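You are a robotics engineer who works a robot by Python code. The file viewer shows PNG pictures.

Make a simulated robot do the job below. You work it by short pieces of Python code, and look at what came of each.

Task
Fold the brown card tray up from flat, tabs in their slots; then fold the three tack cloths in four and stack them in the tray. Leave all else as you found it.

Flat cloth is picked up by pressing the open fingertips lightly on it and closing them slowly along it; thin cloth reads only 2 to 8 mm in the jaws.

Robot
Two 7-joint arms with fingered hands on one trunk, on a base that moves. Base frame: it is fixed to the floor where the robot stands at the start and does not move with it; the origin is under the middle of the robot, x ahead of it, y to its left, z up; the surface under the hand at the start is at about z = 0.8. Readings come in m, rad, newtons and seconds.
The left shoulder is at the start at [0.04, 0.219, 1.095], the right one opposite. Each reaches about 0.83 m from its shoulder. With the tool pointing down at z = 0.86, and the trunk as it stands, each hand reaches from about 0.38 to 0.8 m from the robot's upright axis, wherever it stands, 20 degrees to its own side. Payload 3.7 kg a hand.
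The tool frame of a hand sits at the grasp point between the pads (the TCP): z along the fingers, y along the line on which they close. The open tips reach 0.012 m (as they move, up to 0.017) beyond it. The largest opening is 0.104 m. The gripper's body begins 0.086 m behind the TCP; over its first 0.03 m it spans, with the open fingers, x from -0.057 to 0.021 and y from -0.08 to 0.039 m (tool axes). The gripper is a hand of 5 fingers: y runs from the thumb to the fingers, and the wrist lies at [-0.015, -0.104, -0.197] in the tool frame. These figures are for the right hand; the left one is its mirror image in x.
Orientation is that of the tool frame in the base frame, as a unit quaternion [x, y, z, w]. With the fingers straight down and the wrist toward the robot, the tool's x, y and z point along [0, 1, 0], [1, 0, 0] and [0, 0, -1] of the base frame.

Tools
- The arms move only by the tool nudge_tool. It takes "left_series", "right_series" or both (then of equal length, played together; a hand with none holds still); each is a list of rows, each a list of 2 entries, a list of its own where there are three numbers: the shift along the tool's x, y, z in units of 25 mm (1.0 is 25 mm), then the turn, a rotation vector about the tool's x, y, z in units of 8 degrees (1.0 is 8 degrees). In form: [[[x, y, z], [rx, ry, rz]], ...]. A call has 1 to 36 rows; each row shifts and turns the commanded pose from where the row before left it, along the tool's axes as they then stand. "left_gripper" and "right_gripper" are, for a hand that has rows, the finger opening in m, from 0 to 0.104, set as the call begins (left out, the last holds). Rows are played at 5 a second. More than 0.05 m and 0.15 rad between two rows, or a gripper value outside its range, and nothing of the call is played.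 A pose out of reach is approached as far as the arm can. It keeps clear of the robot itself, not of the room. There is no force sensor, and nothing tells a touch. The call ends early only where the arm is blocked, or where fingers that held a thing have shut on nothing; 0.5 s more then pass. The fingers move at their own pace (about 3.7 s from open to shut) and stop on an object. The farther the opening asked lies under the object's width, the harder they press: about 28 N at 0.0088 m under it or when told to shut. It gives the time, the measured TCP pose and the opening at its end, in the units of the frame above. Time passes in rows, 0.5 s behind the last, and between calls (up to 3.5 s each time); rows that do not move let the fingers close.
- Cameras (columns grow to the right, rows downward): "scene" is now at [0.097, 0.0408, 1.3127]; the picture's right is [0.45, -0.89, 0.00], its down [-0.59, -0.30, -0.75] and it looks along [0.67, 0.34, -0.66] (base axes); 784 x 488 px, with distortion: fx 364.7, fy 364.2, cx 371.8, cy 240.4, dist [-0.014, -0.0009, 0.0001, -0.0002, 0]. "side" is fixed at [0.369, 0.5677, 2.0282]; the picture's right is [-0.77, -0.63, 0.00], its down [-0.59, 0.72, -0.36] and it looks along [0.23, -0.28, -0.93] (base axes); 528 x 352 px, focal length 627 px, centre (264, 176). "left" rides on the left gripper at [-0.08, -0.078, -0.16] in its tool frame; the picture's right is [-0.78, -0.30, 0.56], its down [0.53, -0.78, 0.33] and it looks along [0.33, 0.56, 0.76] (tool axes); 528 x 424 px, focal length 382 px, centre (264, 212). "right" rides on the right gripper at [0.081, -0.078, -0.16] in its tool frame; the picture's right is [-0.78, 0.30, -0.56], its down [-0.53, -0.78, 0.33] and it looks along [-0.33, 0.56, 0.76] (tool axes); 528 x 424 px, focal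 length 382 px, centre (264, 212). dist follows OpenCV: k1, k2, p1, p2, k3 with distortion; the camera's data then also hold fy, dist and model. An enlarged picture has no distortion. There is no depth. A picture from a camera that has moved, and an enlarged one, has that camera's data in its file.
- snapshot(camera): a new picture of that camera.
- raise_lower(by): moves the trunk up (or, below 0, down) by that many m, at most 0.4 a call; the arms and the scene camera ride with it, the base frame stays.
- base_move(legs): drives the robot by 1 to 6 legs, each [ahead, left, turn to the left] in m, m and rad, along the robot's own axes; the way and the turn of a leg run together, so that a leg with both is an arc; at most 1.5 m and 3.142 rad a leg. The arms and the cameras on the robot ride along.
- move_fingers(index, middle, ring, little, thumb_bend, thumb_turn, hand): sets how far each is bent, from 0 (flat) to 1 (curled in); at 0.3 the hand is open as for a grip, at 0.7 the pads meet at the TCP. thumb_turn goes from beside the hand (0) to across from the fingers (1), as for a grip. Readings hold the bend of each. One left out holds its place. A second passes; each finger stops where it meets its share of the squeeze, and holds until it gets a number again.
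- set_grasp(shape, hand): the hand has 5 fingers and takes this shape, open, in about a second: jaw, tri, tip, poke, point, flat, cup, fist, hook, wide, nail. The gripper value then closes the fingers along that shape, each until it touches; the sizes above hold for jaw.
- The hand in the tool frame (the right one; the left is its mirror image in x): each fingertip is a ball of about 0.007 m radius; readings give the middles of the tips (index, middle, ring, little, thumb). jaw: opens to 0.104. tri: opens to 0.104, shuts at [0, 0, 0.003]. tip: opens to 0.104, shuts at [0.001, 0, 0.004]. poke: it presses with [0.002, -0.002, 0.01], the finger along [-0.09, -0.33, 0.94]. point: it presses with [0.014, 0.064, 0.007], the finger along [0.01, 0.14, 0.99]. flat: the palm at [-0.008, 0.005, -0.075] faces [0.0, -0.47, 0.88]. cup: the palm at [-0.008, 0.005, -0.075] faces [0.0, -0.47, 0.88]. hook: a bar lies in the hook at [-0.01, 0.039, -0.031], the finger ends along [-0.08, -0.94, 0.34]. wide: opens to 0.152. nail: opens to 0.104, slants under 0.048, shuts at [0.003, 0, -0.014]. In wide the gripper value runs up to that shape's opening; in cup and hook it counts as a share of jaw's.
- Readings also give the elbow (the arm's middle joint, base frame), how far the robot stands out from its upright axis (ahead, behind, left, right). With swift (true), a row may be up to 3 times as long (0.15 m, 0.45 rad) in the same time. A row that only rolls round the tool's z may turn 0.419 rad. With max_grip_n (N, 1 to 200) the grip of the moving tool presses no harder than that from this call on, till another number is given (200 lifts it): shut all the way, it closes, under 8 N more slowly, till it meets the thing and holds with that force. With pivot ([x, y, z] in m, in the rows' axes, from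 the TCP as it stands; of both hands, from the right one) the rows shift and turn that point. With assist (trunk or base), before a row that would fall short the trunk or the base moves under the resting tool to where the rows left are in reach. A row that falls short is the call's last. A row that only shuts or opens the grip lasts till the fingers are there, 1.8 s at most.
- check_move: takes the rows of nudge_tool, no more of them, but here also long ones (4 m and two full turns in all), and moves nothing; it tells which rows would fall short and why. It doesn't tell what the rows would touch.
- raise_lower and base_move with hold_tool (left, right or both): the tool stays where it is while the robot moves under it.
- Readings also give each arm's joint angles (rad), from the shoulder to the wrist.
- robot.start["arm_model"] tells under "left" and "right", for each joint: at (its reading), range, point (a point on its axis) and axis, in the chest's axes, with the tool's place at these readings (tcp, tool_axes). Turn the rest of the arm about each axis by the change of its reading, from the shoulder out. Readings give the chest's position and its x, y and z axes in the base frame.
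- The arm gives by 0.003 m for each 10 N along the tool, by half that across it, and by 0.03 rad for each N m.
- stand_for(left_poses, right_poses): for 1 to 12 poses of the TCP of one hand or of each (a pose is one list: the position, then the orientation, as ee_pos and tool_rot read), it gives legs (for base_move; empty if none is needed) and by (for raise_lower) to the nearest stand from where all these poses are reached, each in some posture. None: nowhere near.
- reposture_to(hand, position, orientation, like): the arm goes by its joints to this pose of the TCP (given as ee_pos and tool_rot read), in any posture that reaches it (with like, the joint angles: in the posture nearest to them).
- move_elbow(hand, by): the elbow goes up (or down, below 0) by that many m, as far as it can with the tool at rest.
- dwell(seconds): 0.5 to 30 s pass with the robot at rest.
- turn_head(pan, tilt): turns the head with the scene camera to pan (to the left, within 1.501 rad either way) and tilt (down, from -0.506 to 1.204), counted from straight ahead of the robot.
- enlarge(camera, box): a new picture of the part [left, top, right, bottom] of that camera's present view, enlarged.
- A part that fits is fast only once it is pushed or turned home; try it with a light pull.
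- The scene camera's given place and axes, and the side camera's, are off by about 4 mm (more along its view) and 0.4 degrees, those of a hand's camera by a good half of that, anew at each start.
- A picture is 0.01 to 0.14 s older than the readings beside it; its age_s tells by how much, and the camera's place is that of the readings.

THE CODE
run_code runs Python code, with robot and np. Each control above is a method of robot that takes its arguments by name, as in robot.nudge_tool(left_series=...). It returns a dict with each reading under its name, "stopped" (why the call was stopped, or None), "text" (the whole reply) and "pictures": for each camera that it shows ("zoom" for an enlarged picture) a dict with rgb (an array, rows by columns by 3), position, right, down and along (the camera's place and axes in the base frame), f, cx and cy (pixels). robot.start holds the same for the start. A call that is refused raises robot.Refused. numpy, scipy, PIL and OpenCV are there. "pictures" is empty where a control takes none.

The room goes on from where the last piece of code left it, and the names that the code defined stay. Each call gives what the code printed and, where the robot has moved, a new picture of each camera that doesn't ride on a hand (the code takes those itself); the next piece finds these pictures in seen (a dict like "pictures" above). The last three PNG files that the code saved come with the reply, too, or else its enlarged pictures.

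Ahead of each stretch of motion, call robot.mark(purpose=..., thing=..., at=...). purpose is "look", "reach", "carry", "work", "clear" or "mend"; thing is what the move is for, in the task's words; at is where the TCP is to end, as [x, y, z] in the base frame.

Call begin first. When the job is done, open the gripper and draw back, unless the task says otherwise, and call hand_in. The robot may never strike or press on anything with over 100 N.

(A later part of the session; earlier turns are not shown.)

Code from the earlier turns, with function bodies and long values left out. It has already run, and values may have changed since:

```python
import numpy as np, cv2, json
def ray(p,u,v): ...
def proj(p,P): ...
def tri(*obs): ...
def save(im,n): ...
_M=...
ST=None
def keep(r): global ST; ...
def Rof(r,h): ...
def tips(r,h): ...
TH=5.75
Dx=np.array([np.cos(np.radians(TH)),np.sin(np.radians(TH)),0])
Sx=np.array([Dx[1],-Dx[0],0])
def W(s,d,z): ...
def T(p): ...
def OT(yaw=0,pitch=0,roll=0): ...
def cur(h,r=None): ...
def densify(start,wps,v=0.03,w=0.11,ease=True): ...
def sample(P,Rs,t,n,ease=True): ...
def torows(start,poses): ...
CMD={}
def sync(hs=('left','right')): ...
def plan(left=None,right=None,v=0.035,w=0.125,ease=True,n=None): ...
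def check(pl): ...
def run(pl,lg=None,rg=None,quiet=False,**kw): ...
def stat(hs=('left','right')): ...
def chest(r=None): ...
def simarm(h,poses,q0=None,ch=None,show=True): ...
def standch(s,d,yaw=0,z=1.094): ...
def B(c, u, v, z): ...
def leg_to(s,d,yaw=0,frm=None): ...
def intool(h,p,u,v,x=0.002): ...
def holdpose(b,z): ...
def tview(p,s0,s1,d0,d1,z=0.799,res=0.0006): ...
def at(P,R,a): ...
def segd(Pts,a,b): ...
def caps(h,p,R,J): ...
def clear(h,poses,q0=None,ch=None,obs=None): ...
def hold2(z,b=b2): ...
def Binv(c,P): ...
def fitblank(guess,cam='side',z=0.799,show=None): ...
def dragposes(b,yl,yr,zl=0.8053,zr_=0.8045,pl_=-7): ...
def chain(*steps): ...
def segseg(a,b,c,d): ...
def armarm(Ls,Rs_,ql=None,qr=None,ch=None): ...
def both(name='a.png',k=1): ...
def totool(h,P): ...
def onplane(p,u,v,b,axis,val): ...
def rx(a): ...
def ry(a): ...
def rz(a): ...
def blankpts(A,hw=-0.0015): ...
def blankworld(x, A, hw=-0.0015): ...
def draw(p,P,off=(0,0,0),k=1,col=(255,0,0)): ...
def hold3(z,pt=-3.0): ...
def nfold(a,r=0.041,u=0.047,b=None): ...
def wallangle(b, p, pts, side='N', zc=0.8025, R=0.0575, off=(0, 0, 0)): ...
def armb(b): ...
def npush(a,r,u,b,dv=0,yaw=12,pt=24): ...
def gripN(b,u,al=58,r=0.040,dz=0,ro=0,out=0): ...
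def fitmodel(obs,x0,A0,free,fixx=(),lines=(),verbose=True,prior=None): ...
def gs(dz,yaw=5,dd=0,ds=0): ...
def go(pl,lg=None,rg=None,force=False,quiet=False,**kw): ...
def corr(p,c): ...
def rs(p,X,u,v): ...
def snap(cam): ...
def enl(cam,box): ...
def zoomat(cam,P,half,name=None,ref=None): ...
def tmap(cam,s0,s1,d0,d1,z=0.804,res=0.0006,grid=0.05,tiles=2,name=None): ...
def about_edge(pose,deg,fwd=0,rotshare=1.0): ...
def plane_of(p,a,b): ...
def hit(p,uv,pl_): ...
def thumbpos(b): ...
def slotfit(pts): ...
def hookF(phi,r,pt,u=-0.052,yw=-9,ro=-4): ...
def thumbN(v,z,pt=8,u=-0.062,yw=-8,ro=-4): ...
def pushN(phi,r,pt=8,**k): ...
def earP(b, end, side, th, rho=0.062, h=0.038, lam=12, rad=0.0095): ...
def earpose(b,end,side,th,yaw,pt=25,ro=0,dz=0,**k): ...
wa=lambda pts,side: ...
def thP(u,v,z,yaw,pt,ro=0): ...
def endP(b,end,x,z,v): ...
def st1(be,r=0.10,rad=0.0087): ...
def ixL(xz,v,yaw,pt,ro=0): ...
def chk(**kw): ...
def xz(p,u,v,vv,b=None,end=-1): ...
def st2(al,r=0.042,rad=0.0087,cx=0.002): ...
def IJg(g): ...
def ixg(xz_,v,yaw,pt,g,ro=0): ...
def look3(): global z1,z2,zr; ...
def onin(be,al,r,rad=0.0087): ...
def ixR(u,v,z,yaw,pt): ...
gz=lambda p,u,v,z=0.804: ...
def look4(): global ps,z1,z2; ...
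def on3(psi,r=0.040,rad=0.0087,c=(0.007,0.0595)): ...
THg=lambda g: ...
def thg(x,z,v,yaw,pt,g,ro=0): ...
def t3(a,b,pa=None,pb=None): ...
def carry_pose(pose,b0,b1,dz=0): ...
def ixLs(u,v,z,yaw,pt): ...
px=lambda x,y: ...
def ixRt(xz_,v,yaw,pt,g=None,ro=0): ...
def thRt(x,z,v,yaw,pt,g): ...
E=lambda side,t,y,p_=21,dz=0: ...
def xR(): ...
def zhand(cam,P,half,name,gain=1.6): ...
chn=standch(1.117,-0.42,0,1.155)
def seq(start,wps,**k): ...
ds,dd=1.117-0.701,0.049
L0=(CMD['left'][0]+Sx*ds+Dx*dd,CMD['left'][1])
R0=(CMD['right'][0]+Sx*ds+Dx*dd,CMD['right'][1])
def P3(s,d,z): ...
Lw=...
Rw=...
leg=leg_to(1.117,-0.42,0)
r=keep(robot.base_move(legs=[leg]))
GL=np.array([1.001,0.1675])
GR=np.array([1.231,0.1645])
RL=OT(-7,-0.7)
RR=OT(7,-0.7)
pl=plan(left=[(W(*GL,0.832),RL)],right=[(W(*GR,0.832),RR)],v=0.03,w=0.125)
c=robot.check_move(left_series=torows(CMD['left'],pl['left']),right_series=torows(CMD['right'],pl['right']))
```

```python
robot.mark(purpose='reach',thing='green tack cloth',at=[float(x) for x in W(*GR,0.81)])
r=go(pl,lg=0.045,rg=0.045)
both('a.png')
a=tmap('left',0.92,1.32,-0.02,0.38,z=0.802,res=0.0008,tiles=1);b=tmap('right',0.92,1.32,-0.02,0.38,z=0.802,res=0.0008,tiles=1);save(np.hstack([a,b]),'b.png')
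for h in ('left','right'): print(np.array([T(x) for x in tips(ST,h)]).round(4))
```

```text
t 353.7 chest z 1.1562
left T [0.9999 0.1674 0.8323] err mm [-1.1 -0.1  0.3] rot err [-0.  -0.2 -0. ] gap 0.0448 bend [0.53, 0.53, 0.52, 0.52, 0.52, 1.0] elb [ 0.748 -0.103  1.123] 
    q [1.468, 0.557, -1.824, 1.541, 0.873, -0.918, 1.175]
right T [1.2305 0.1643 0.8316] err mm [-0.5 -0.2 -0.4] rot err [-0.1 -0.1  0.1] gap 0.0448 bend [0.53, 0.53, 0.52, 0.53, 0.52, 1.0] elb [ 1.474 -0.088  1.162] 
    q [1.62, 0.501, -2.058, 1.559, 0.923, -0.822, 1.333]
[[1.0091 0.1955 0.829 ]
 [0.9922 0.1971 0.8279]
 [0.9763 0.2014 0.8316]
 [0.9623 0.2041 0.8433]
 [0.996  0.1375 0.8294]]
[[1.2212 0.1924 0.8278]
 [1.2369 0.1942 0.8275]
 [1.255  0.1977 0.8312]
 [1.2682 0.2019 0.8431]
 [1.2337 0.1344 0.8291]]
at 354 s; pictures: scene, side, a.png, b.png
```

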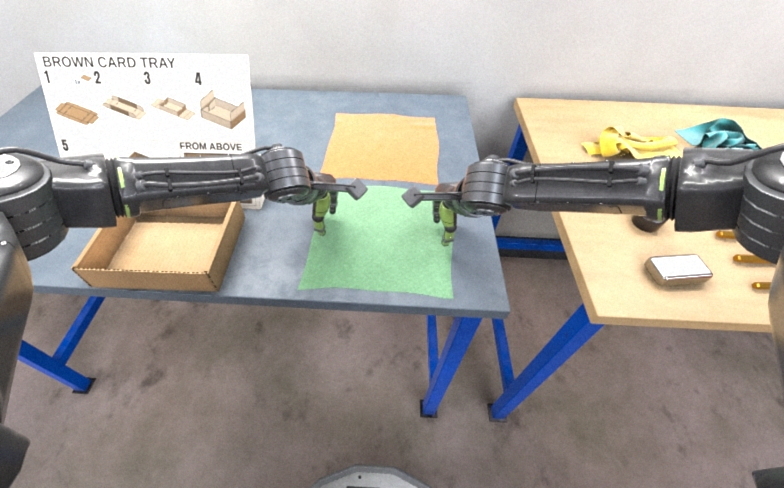

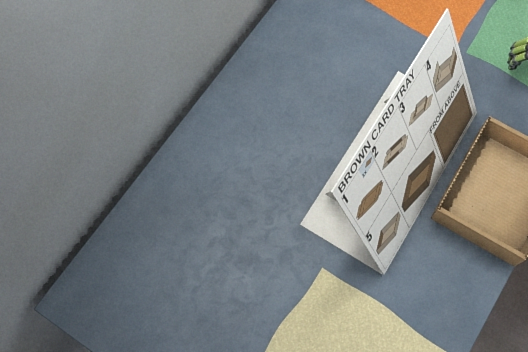

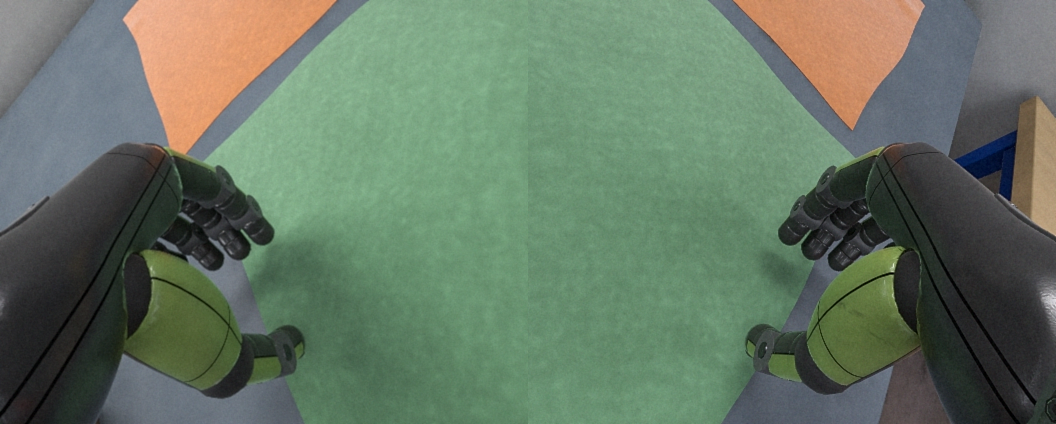

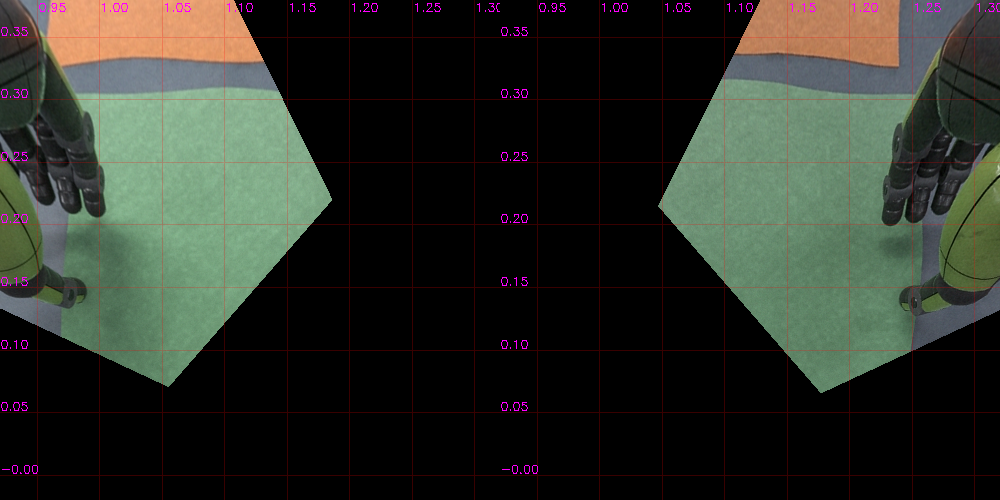

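```python
GL=np.array([1.001,0.165]);GR=np.array([1.231,0.1625])
RL=OT(-7,0.9);RR=OT(7,0.9)
pl=plan(left=[(W(*GL,0.8125),RL)],right=[(W(*GR,0.810),RR)],v=0.008)
r=go(pl)
for h in ('left','right'): print(np.array([T(x) for x in tips(ST,h)]).round(4))
a=zhand('left',W(*GL,0.803),110,None)['rgb'];b=zhand('right',W(*GR,0.803),110,None)['rgb'];save(np.clip(np.hstack([a,b])*1.5,0,255).astype('uint8'),'a.png')
```

```text
t 355.0 chest z 1.1539
left T [0.9997 0.1649 0.8133] err mm [-1.3 -0.1  0.8] rot err [ 0.3  0.  -0.2] gap 0.0448 bend [0.53, 0.53, 0.52, 0.52, 0.52, 1.0] elb [ 0.748 -0.105  1.109] 
    q [1.426, 0.557, -1.827, 1.545, 0.787, -0.901, 1.223]
right T [1.2298 0.1622 0.8134] err mm [-1.2 -0.3  3.4] rot err [-0.1  0.2  0.1] gap 0.0449 bend [0.53, 0.53, 0.52, 0.53, 0.52, 1.0] elb [ 1.473 -0.087  1.151] 
    q [1.592, 0.492, -2.08, 1.559, 0.838, -0.801, 1.405]
[[1.009  0.1931 0.8106]
 [0.9921 0.1947 0.8096]
 [0.9762 0.199  0.8135]
 [0.9623 0.2015 0.8253]
 [0.9958 0.1351 0.8096]]
[[1.2206 0.1903 0.8102]
 [1.2372 0.193  0.8096]
 [1.2544 0.1956 0.8137]
 [1.2676 0.1995 0.8256]
 [1.234  0.1327 0.8103]]
at 355 s; pictures: scene, side, a.png
```

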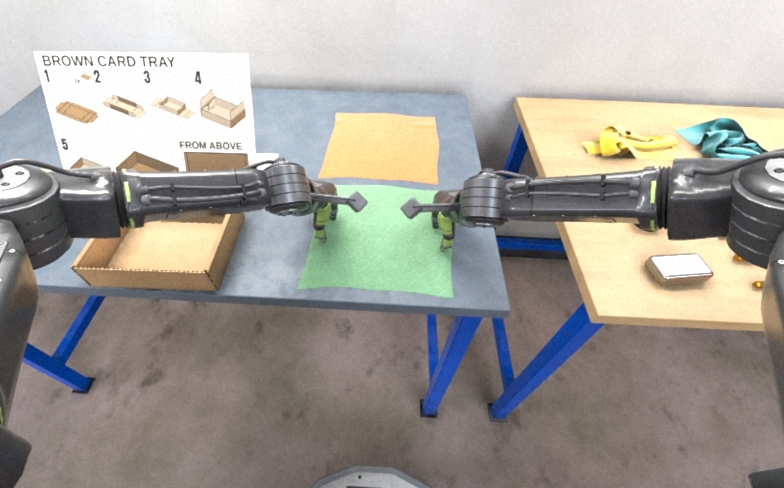

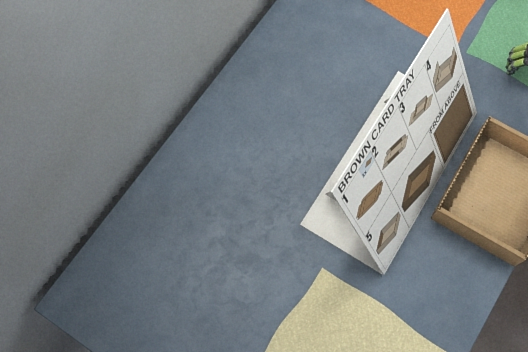

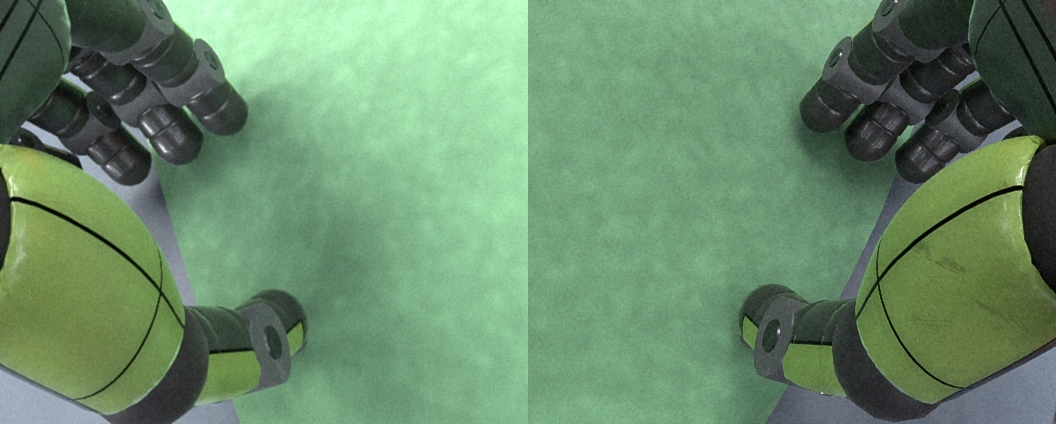

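```python
pl=chain(dict(left=[(W(*GL,0.8110),RL)],right=[(W(*GR,0.8110),RR)],n=1),dict(wait=9))
r=go(pl,lg=0,rg=0)
for h in ('left','right'): print(np.array([T(x) for x in tips(ST,h)]).round(4))
both('a.png');a=tmap('scene',0.9,1.35,-0.03,0.42,z=0.802,res=0.0007,name='b.png')
```

```text
t 357.5 chest z 1.1539
left T [0.9998 0.1658 0.8121] err mm [-1.2  0.8  1.1] rot err [ 0.2  0.1 -0.2] gap 0.0 bend [0.7, 0.72, 0.71, 0.71, 0.72, 1.0] elb [ 0.749 -0.104  1.108] 
    q [1.424, 0.555, -1.827, 1.538, 0.789, -0.897, 1.222]
right T [1.2296 0.1622 0.8134] err mm [-1.4 -0.3  2.4] rot err [-0.3  0.1  0. ] gap 0.0 bend [0.7, 0.71, 0.72, 0.72, 0.7, 1.0] elb [ 1.473 -0.087  1.151] 
    q [1.592, 0.494, -2.08, 1.56, 0.834, -0.801, 1.408]
[[1.0013 0.1695 0.8077]
 [0.988  0.1681 0.8093]
 [0.9709 0.1734 0.8126]
 [0.9579 0.1769 0.824 ]
 [0.9974 0.1628 0.8112]]
[[1.223  0.1638 0.8092]
 [1.2403 0.1648 0.8097]
 [1.2572 0.1651 0.8136]
 [1.2727 0.1685 0.8254]
 [1.2312 0.1559 0.8102]]
at 358 s; pictures: scene, side, a.png, b.png
```

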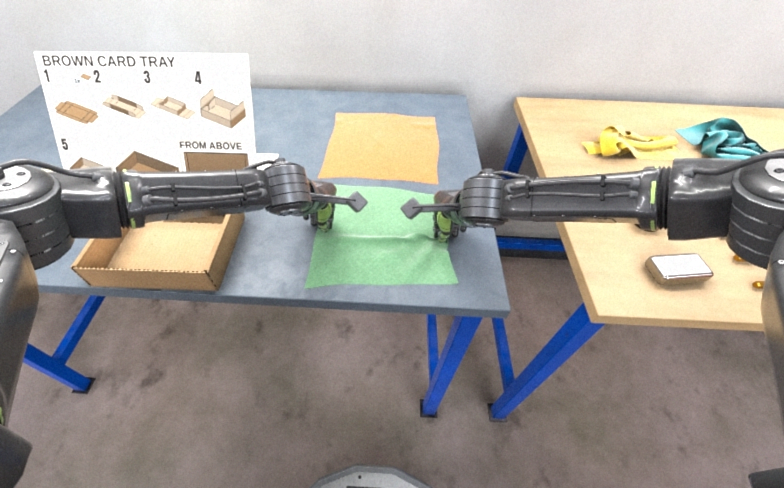

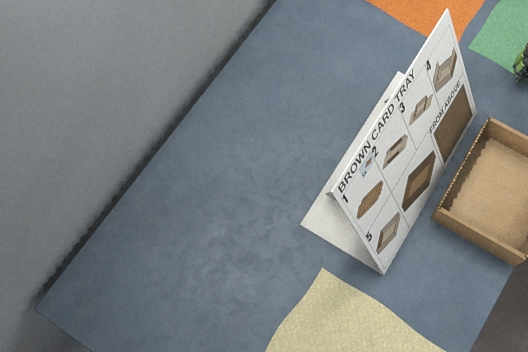

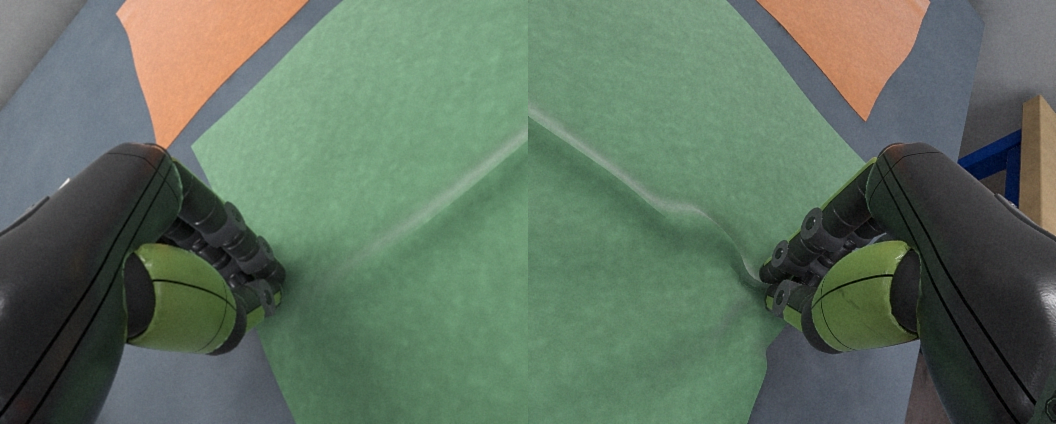

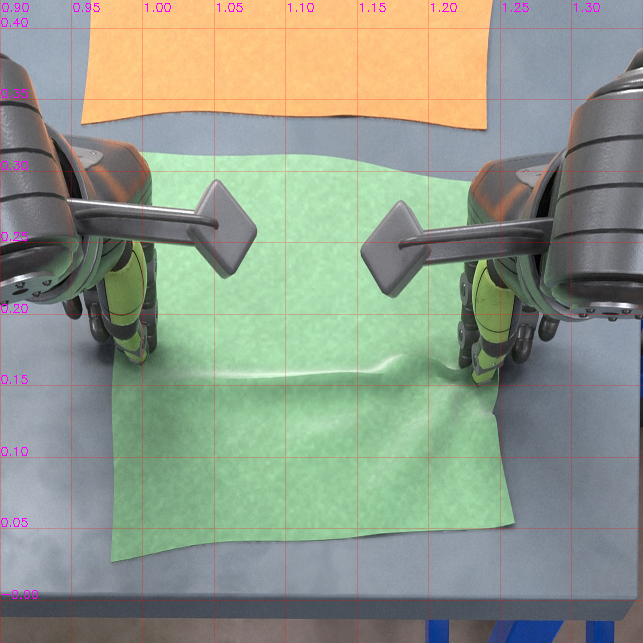

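```python
a=zhand('left',W(*GL,0.803),70,None)['rgb'];b=zhand('right',W(*GR,0.803),70,None)['rgb'];save(np.clip(np.hstack([a,b])*1.7,0,255).astype('uint8'),'a.png')
z=zoomat('scene',W(1.117,0.16,0.81),60,'b.png')
print(r['text'][:1500])
```

```text
t: 357.5
left_ee_pos: [0.3623, -0.3653, 0.8121]
left_tool_rot: [0.716, 0.698, 0.006, 0.004]
left_finger_gap: 0.0
left_shape: jaw
left_bend: [0.7, 0.72, 0.71, 0.71, 0.72, 1.0]
left_fingertips: [[-0.001, 0.0038, 0.0045], [0.012, 0.0008, 0.0028], [0.0297, 0.0039, -0.0004], [0.043, 0.006, -0.0117], [0.002, -0.0033, 0.0009]]
left_joint angles: [1.424, 0.555, -1.827, 1.538, 0.789, -0.897, 1.222]
left_elbow: [0.0689, -0.1429, 1.108]
right_ee_pos: [0.3818, -0.5943, 0.8134]
right_tool_rot: [0.624, 0.781, 0.004, 0.006]
right_finger_gap: 0.0
right_shape: jaw
right_bend: [0.7, 0.71, 0.72, 0.72, 0.7, 1.0]
right_fingertips: [[0.0064, 0.0023, 0.0042], [-0.0109, 0.0012, 0.0038], [-0.0277, -0.0005, -0.0001], [-0.0436, 0.0011, -0.0118], [-0.0008, -0.0065, 0.0031]]
right_joint angles: [1.592, 0.494, -2.08, 1.56, 0.834, -0.801, 1.408]
right_elbow: [0.1581, -0.861, 1.151]
left joints allow a turn about the tool's z of: [0.524, -1.92]
right joints allow a turn about the tool's z of: [1.92, -0.524]
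trunk travel left (down, up): [-0.393, 0.079]
robot x, y, heading: [-0.2038, -0.5419, 0.105]
stands out: [0.63, 0.35, 0.44, 0.43]
chest position: [-0.2032, -0.5438, 1.1539]
chest axes: [[0.9942, 0.1071, -0.0024], [-0.1071, 0.9942, -0.0002], [0.0023, 0.0005, 1.0]]
head pan, tilt: [0.051, 0.88]
at 358 s; pictures: a.png, b.png
```

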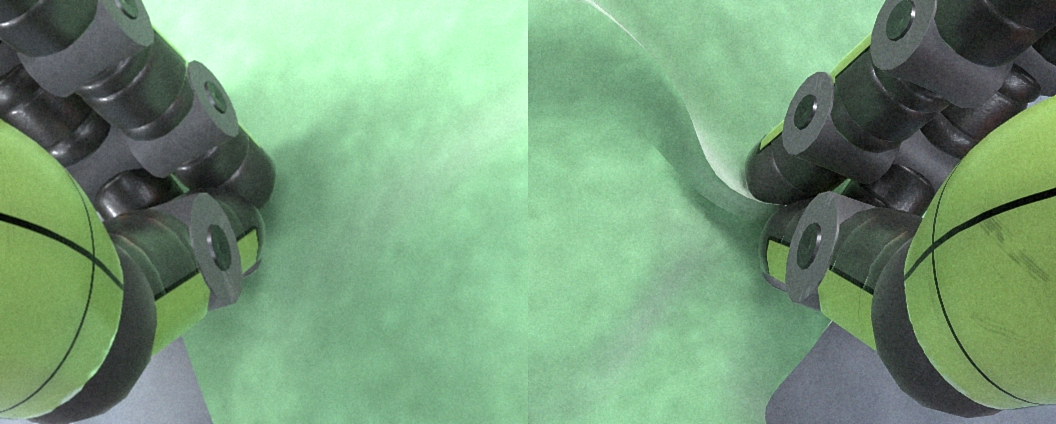

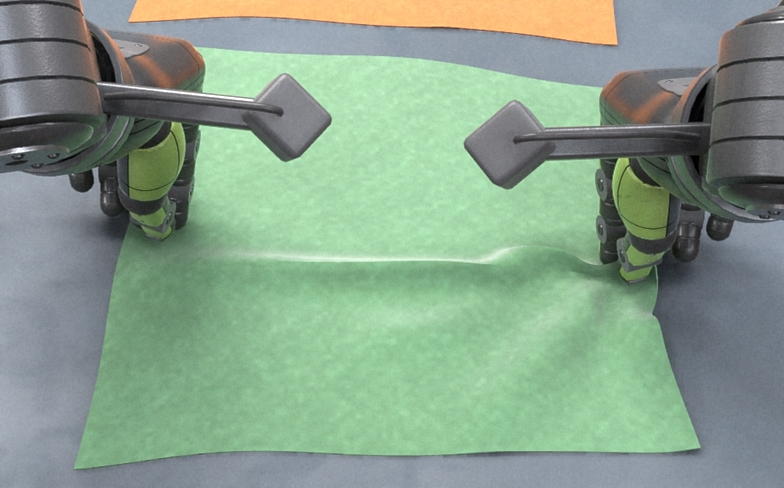

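```python
robot.mark(purpose='mend',thing='green tack cloth',at=[float(x) for x in W(*GL,0.807)])
RL=OT(-7,0.6)
pl=chain(dict(left=[(W(*GL,0.8135),RL)],n=1),dict(wait=6),dict(left=[(W(*GL,0.8070),RL)],n=3))
r=go(pl,lg=0.045)
for h in ('left',): print(np.array([T(x) for x in tips(ST,h)]).round(4))
a=zhand('left',W(*GL,0.803),110,'a.png')
```

```text
t 360.1 chest z 1.1539
left T [1.0004 0.166  0.8116] err mm [-0.6  1.   4.6] rot err [ 0.2 -0.2 -0.2] gap 0.0457 bend [0.53, 0.53, 0.53, 0.53, 0.52, 1.0] elb [ 0.75  -0.104  1.108] 
    q [1.421, 0.552, -1.826, 1.532, 0.791, -0.897, 1.216]
[[1.0099 0.1955 0.8086]
 [0.9931 0.1974 0.8084]
 [0.9763 0.1991 0.8125]
 [0.9629 0.2033 0.8246]
 [0.9957 0.1352 0.8084]]
at 360 s; pictures: scene, side, a.png
```

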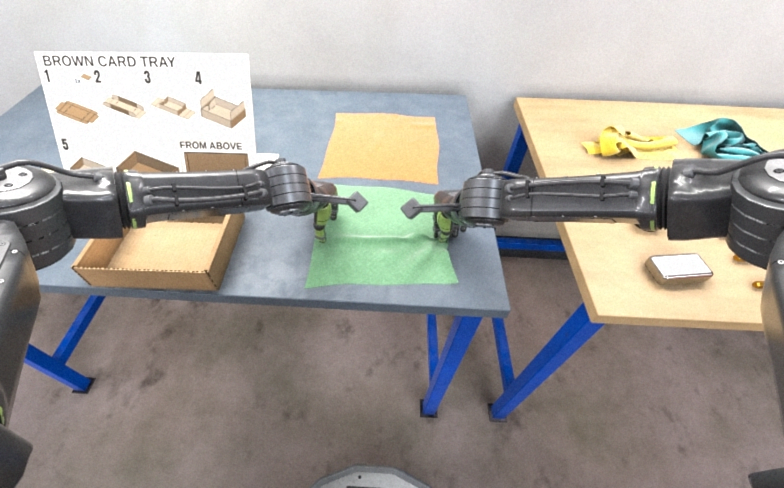

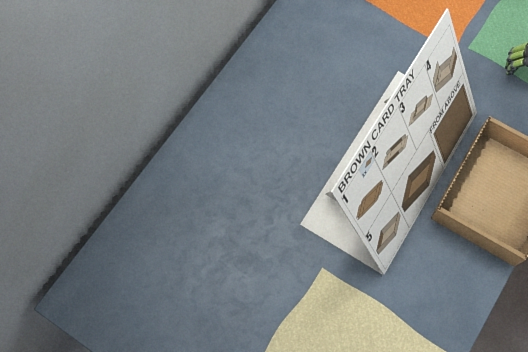

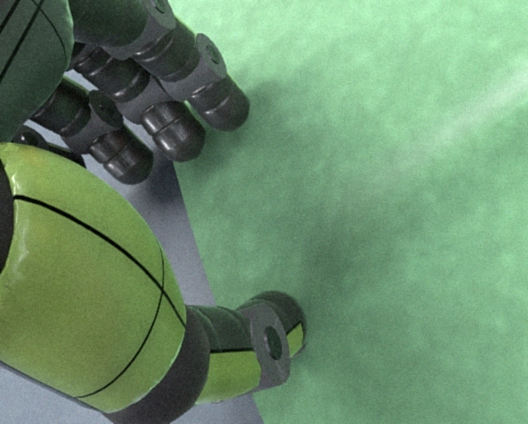

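```python
r=go({'left':[CMD['left']]*9},lg=0)
print(np.array([T(x) for x in tips(ST,'left')]).round(4))
a=zhand('left',W(*GL,0.803),110,None)['rgb'];b=zhand('right',W(*GR,0.803),110,None)['rgb'];save(np.clip(np.hstack([a,b])*1.6,0,255).astype('uint8'),'a.png')
a=tmap('scene',0.9,1.35,-0.03,0.42,z=0.802,res=0.0007,name='b.png')
```

```text
t 364.2 chest z 1.1539
left T [1.0015 0.1662 0.8121] err mm [0.5 1.2 5.1] rot err [-0.1 -0.1 -0.2] gap 0.0 bend [0.69, 0.72, 0.72, 0.72, 0.7, 1.0] elb [ 0.75  -0.104  1.107] 
    q [1.419, 0.55, -1.822, 1.529, 0.798, -0.892, 1.213]
[[1.0082 0.1685 0.8076]
 [0.9891 0.1667 0.8074]
 [0.9734 0.1703 0.812 ]
 [0.9603 0.172  0.8243]
 [1.0008 0.1588 0.8081]]
at 364 s; pictures: scene, side, a.png, b.png
```

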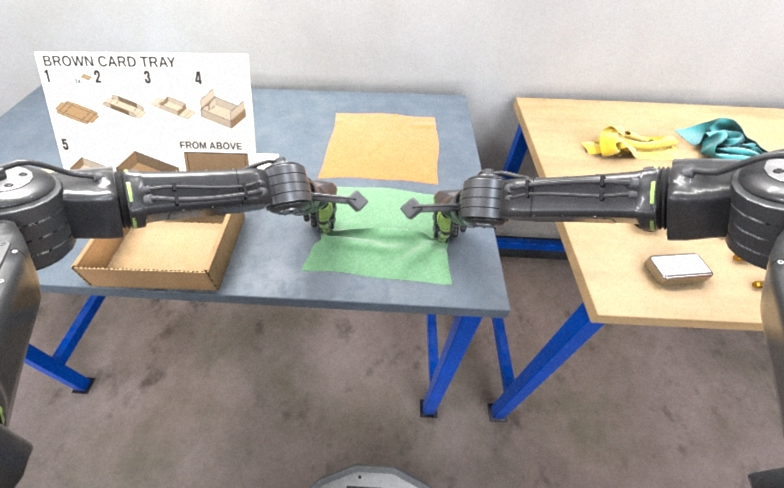

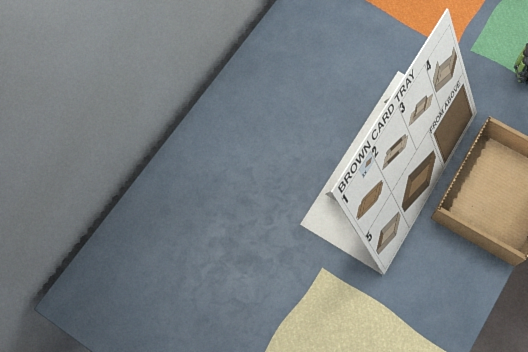

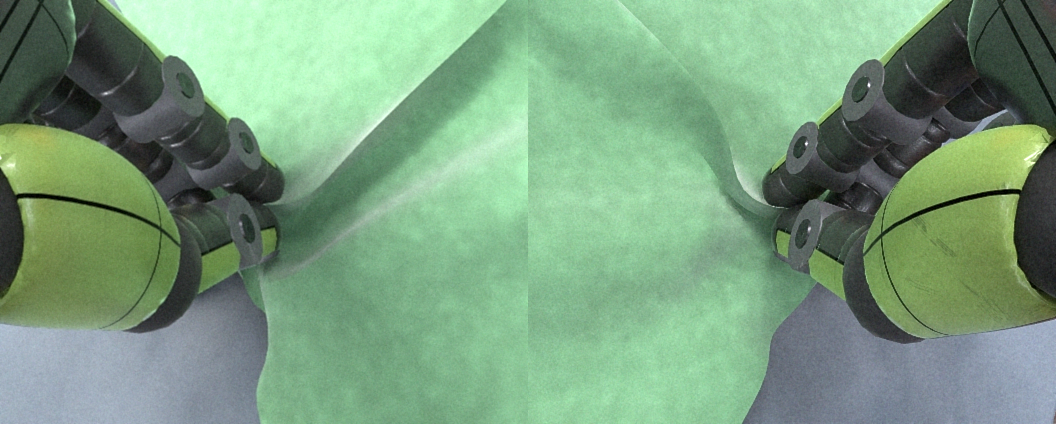

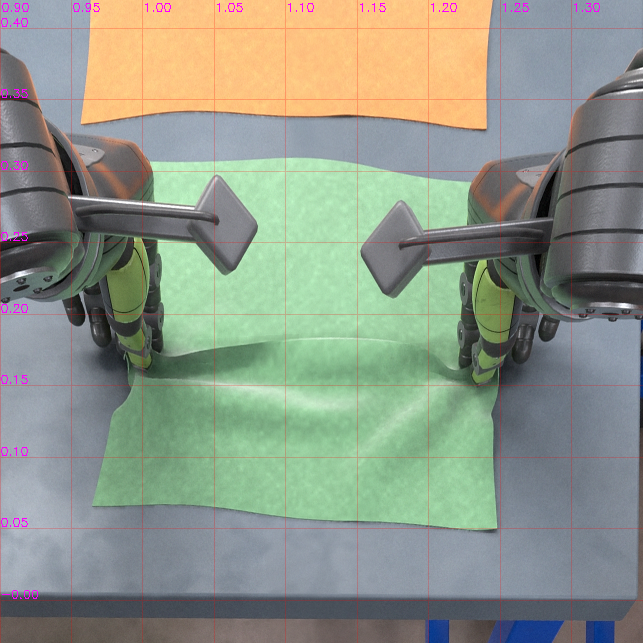

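```python
robot.mark(purpose='work',thing='green tack cloth',at=[float(x) for x in W(1.231,0.185,0.975)])
pl=plan(left=[(W(1.001,0.166,0.84),RL,0.012),(W(1.000,0.185,0.975),RL)],right=[(W(1.231,0.163,0.84),RR,0.012),(W(1.231,0.185,0.975),RR)],v=0.022)
r=go(pl)
both('a.png');z=zoomat('scene',W(1.117,0.185,0.9),75,'b.png')
```

```text
t 366.7 chest z 1.1548
left T [0.9989 0.1853 0.9757] err mm [-1.1  0.3  0.7] rot err [ 0.2  0.1 -0.2] gap 0.0 bend [0.66, 0.72, 0.72, 0.72, 0.7, 1.0] elb [ 0.743 -0.106  1.192] 
    q [1.716, 0.576, -1.723, 1.555, 1.155, -1.091, 0.984]
right T [1.23   0.1849 0.9745] err mm [-1.  -0.1 -0.5] rot err [-0.2  0.1  0.2] gap 0.0 bend [0.7, 0.71, 0.72, 0.72, 0.7, 1.0] elb [ 1.482 -0.103  1.234] 
    q [1.876, 0.529, -1.965, 1.567, 1.248, -0.955, 1.089]
at 367 s; pictures: scene, side, a.png, b.png
```

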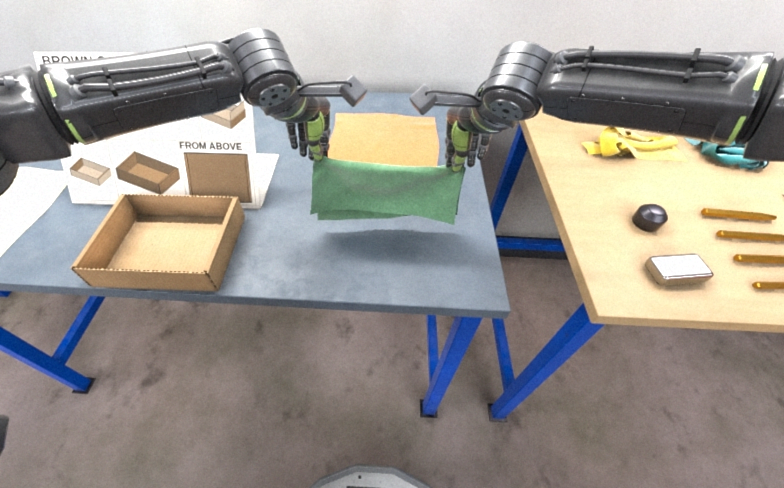

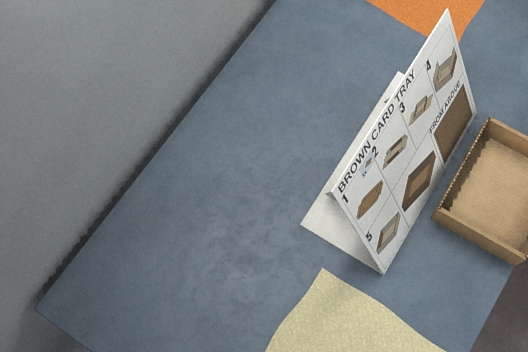

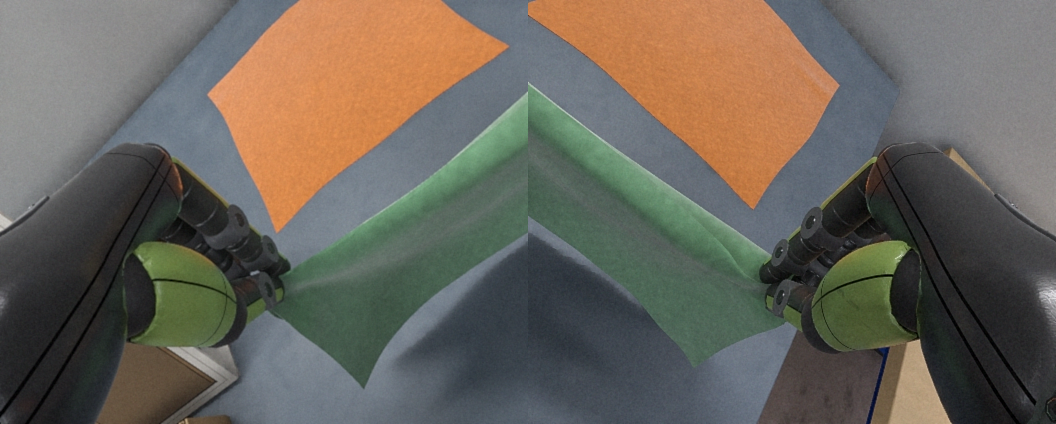

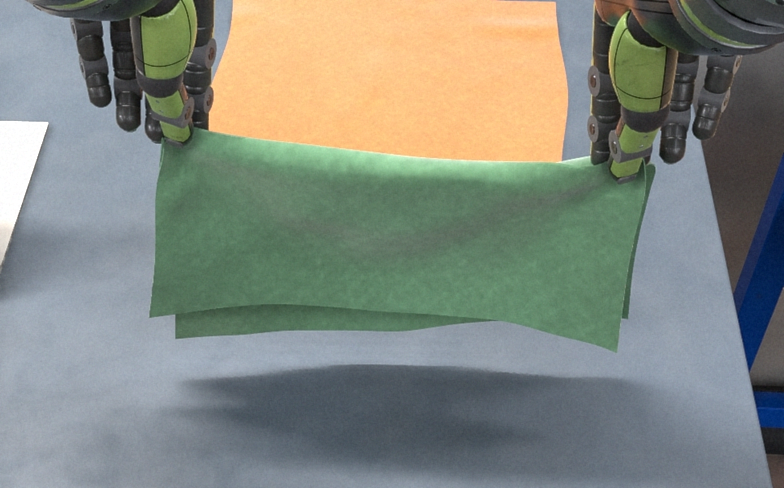

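```python
PL=robot.snapshot(camera='left')['pictures']['left'];PR=robot.snapshot(camera='right')['pictures']['right']
try:
    print(T(tri((z,150,317),(PL,364,388))[0] if isinstance(tri((z,150,317),(PL,364,388)),tuple) else tri((z,150,317),(PL,364,388))))
except Exception as e: print(e)
def ond(p,u,v,d):
    o,dr=ray(p,u,v);k=(d-T(o)[1])/(dr@Dx);return T(o+k*dr)
for nm,uv in dict(nl=(150,317),fl=(176,338),nr=(618,352),fr=(628,319),nm=(390,311),fm=(390,331)).items():
    print(nm,[ond(z,*uv,d).round(3) for d in (0.16,0.185,0.21)])
a=zhand('left',cur('left')[0],60,None)['rgb'];b=zhand('right',cur('right')[0],60,None)['rgb'];save(np.clip(np.hstack([a,b])*1.6,0,255).astype('uint8'),'a.png')
z2=zoomat('scene',cur('left')[0],25,'b.png');z2=zoomat('scene',cur('right')[0],25,'c.png')
```

```text
[0.9814 0.1377 0.8826]
nl [array([0.974, 0.16 , 0.86 ]), array([0.966, 0.185, 0.834]), array([0.959, 0.21 , 0.808])]
fl [array([0.987, 0.16 , 0.842]), array([0.981, 0.185, 0.815]), array([0.974, 0.21 , 0.788])]
nr [array([1.254, 0.16 , 0.846]), array([1.262, 0.185, 0.82 ]), array([1.269, 0.21 , 0.793])]
fr [array([1.255, 0.16 , 0.875]), array([1.262, 0.185, 0.849]), array([1.269, 0.21 , 0.824])]
nm [array([1.117, 0.16 , 0.873]), array([1.117, 0.185, 0.848]), array([1.117, 0.21 , 0.822])]
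fm [array([1.117, 0.16 , 0.856]), array([1.117, 0.185, 0.83 ]), array([1.117, 0.21 , 0.804])]
at 370 s; pictures: a.png, b.png, c.png
```

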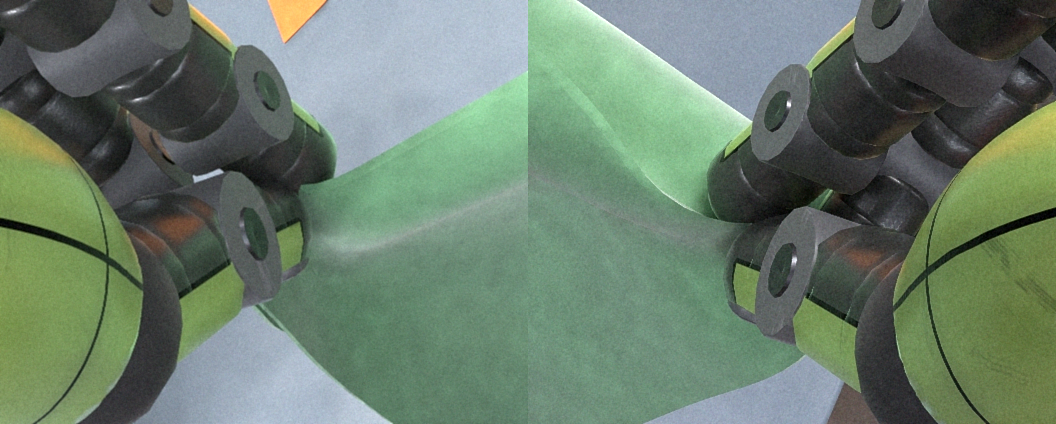

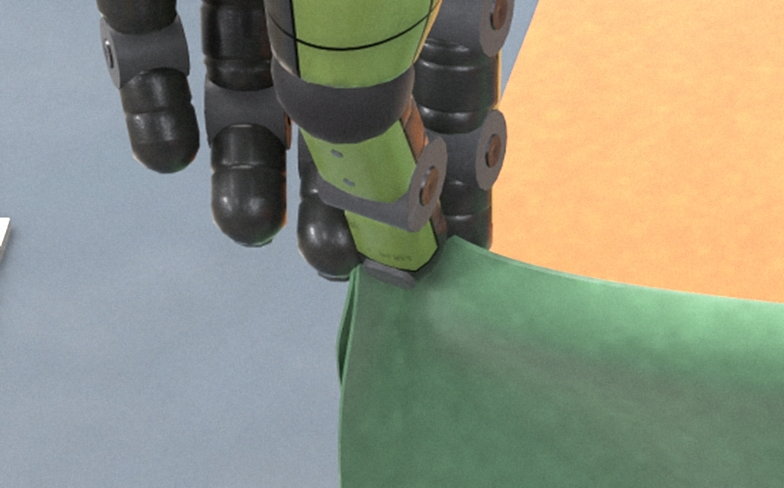

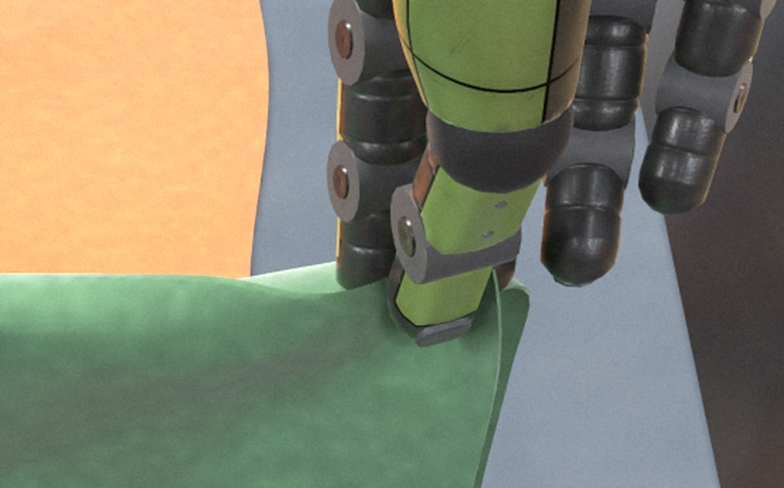

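```python
def lay1(sL,sR,prof):
    return dict(left=[(W(sL,d,z),OT(-7,p),v) for d,z,p,v in prof],right=[(W(sR,d,z),OT(7,p),v) for d,z,p,v in prof])
prof=[(0.25,0.955,15,0.025),(0.225,0.925,25,0.02),(0.16,0.89,30,0.02),(0.11,0.86,30,0.018),(0.07,0.835,30,0.015),(0.05,0.824,30,0.012)]
pl=plan(**lay1(1.000,1.231,prof));print(len(pl['left']));armarm(pl['left'],pl['right'])
robot.mark(purpose='work',thing='green tack cloth',at=[float(x) for x in W(1.231,0.05,0.824)])
r=go(pl)
both('a.png');a=tmap('scene',0.9,1.35,-0.05,0.30,z=0.803,res=0.0006,name='b.png')
```

```text
18
arm-arm [(('cam', 'cam'), (0.04, 0)), (('wrist', 'cam'), (0.119, 0)), (('cam', 'wrist'), (0.119, 0)), (('fore', 'cam'), (0.122, 0))]
t 373.8 chest z 1.1543
left T [0.9971 0.0496 0.8247] err mm [-2.9 -0.4  0.7] rot err [ 0.4  0.3 -0.2] gap 0.0 bend [0.65, 0.72, 0.72, 0.72, 0.71, 1.0] elb [ 0.685 -0.176  1.042] 
    q [1.091, 0.805, -1.845, 2.154, -0.302, -1.276, 1.766]
right T [1.2306 0.0487 0.8242] err mm [-0.4 -1.3  0.2] rot err [-0.5  0.3 -0. ] gap 0.0 bend [0.7, 0.71, 0.72, 0.72, 0.7, 1.0] elb [ 1.533 -0.137  1.071] 
    q [1.269, 0.716, -2.059, 2.154, -0.255, -1.365, 1.92]
at 374 s; pictures: scene, side, a.png, b.png
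```

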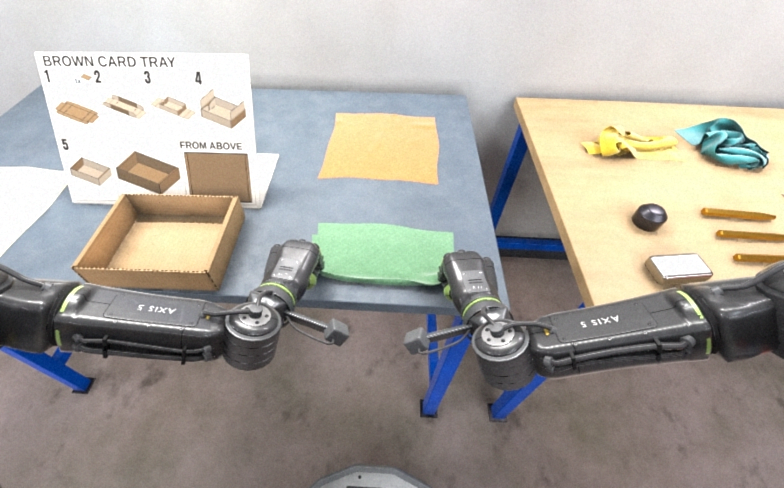

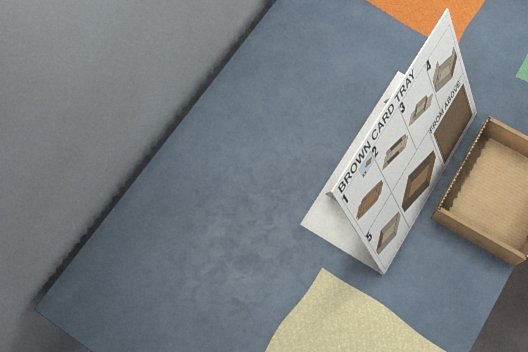

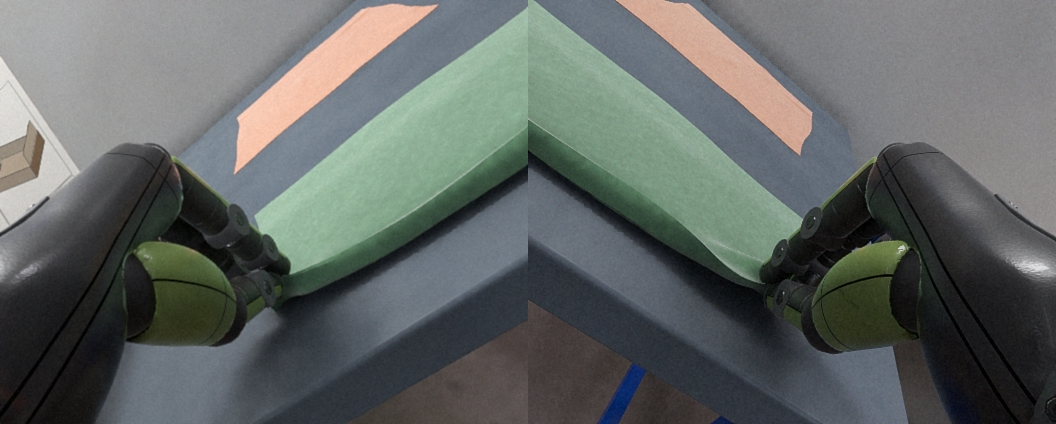

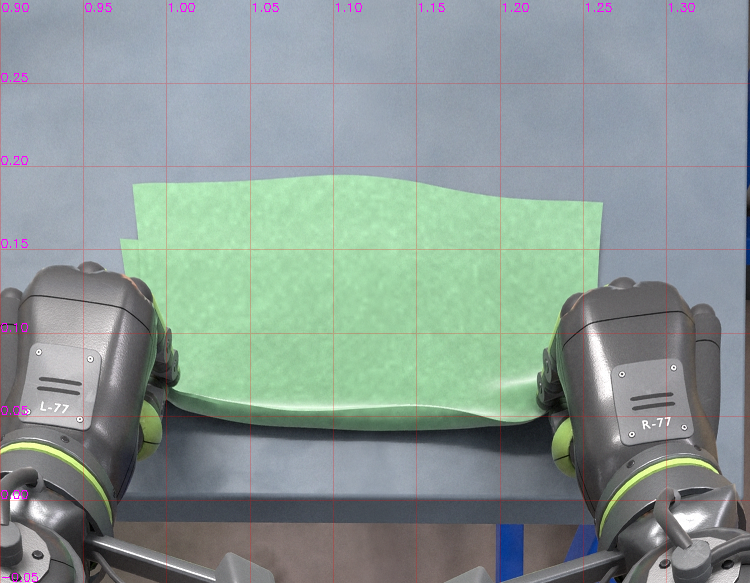

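```python
prof=[(0.04,0.838,26,0.008),(0.05,0.856,14,0.015),(0.10,0.838,0.7,0.02)]
st=lay1(1.005,1.228,prof)
pl=chain(dict(wait=2),st)
robot.mark(purpose='clear',thing='green tack cloth',at=[float(x) for x in W(1.228,0.10,0.838)])
r=go(pl,lg=0.045,rg=0.045)
both('a.png');a=tmap('scene',0.9,1.35,-0.05,0.30,z=0.803,res=0.0006,name='b.png')
```

```text
t 377.8 chest z 1.1546
left T [1.0025 0.0995 0.8378] err mm [-2.5 -0.5 -0.2] rot err [ 0.  -0.1 -0.4] gap 0.0444 bend [0.53, 0.52, 0.53, 0.53, 0.54, 1.0] elb [ 0.715 -0.128  1.103] 
    q [1.382, 0.682, -1.728, 1.861, 0.693, -1.098, 1.307]
right T [1.2274 0.0993 0.8382] err mm [-0.6 -0.7  0.2] rot err [-0.1  0.2  0.2] gap 0.0446 bend [0.52, 0.52, 0.53, 0.53, 0.53, 1.0] elb [ 1.509 -0.107  1.146] 
    q [1.564, 0.625, -1.96, 1.861, 0.735, -1.019, 1.473]
at 378 s; pictures: scene, side, a.png, b.png
```

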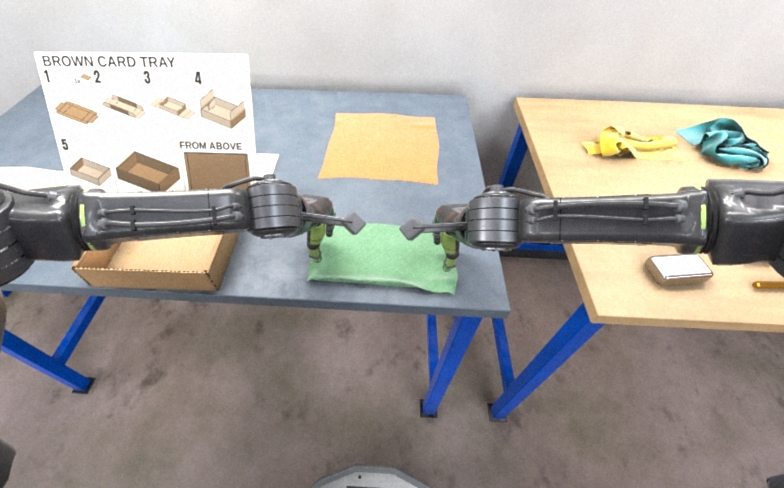

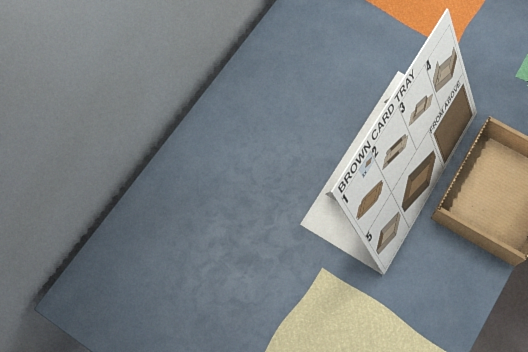

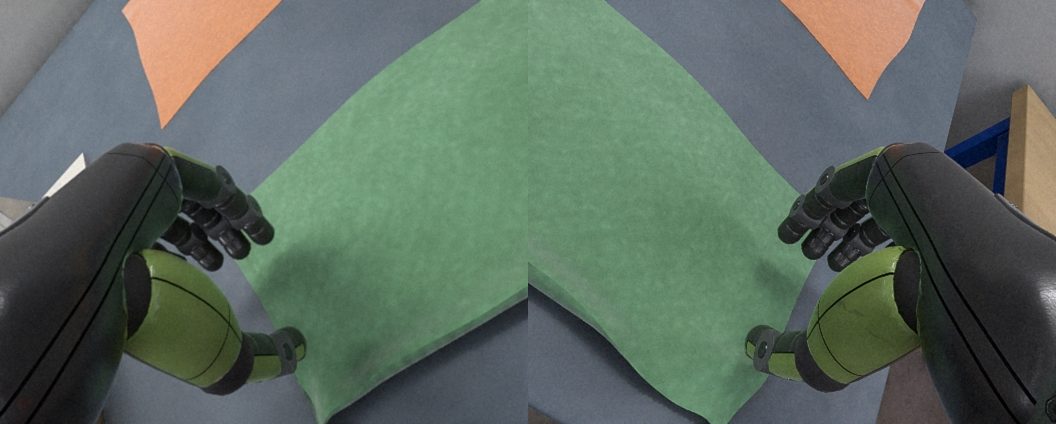

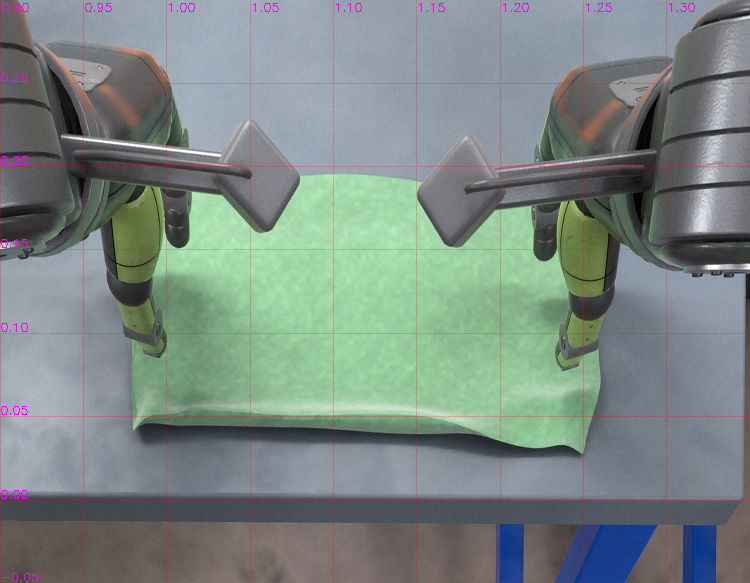

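```python
z=zoomat('scene',W(1.117,0.08,0.81),55,'a.png')
p=snap('side');print(proj(p,W(0.975,0.17,0.802)))
z=zoomat('side',W(0.975,0.17,0.802),30,'b.png')
a=zhand('left',W(1.02,0.05,0.81),110,None)['rgb'];b=zhand('right',W(1.2,0.05,0.81),110,None)['rgb'];save(np.clip(np.hstack([a,b])*1.6,0,255).astype('uint8'),'c.png')
```

```text
[[524.6613  80.3187]]
at 378 s; pictures: a.png, b.png, c.png
```

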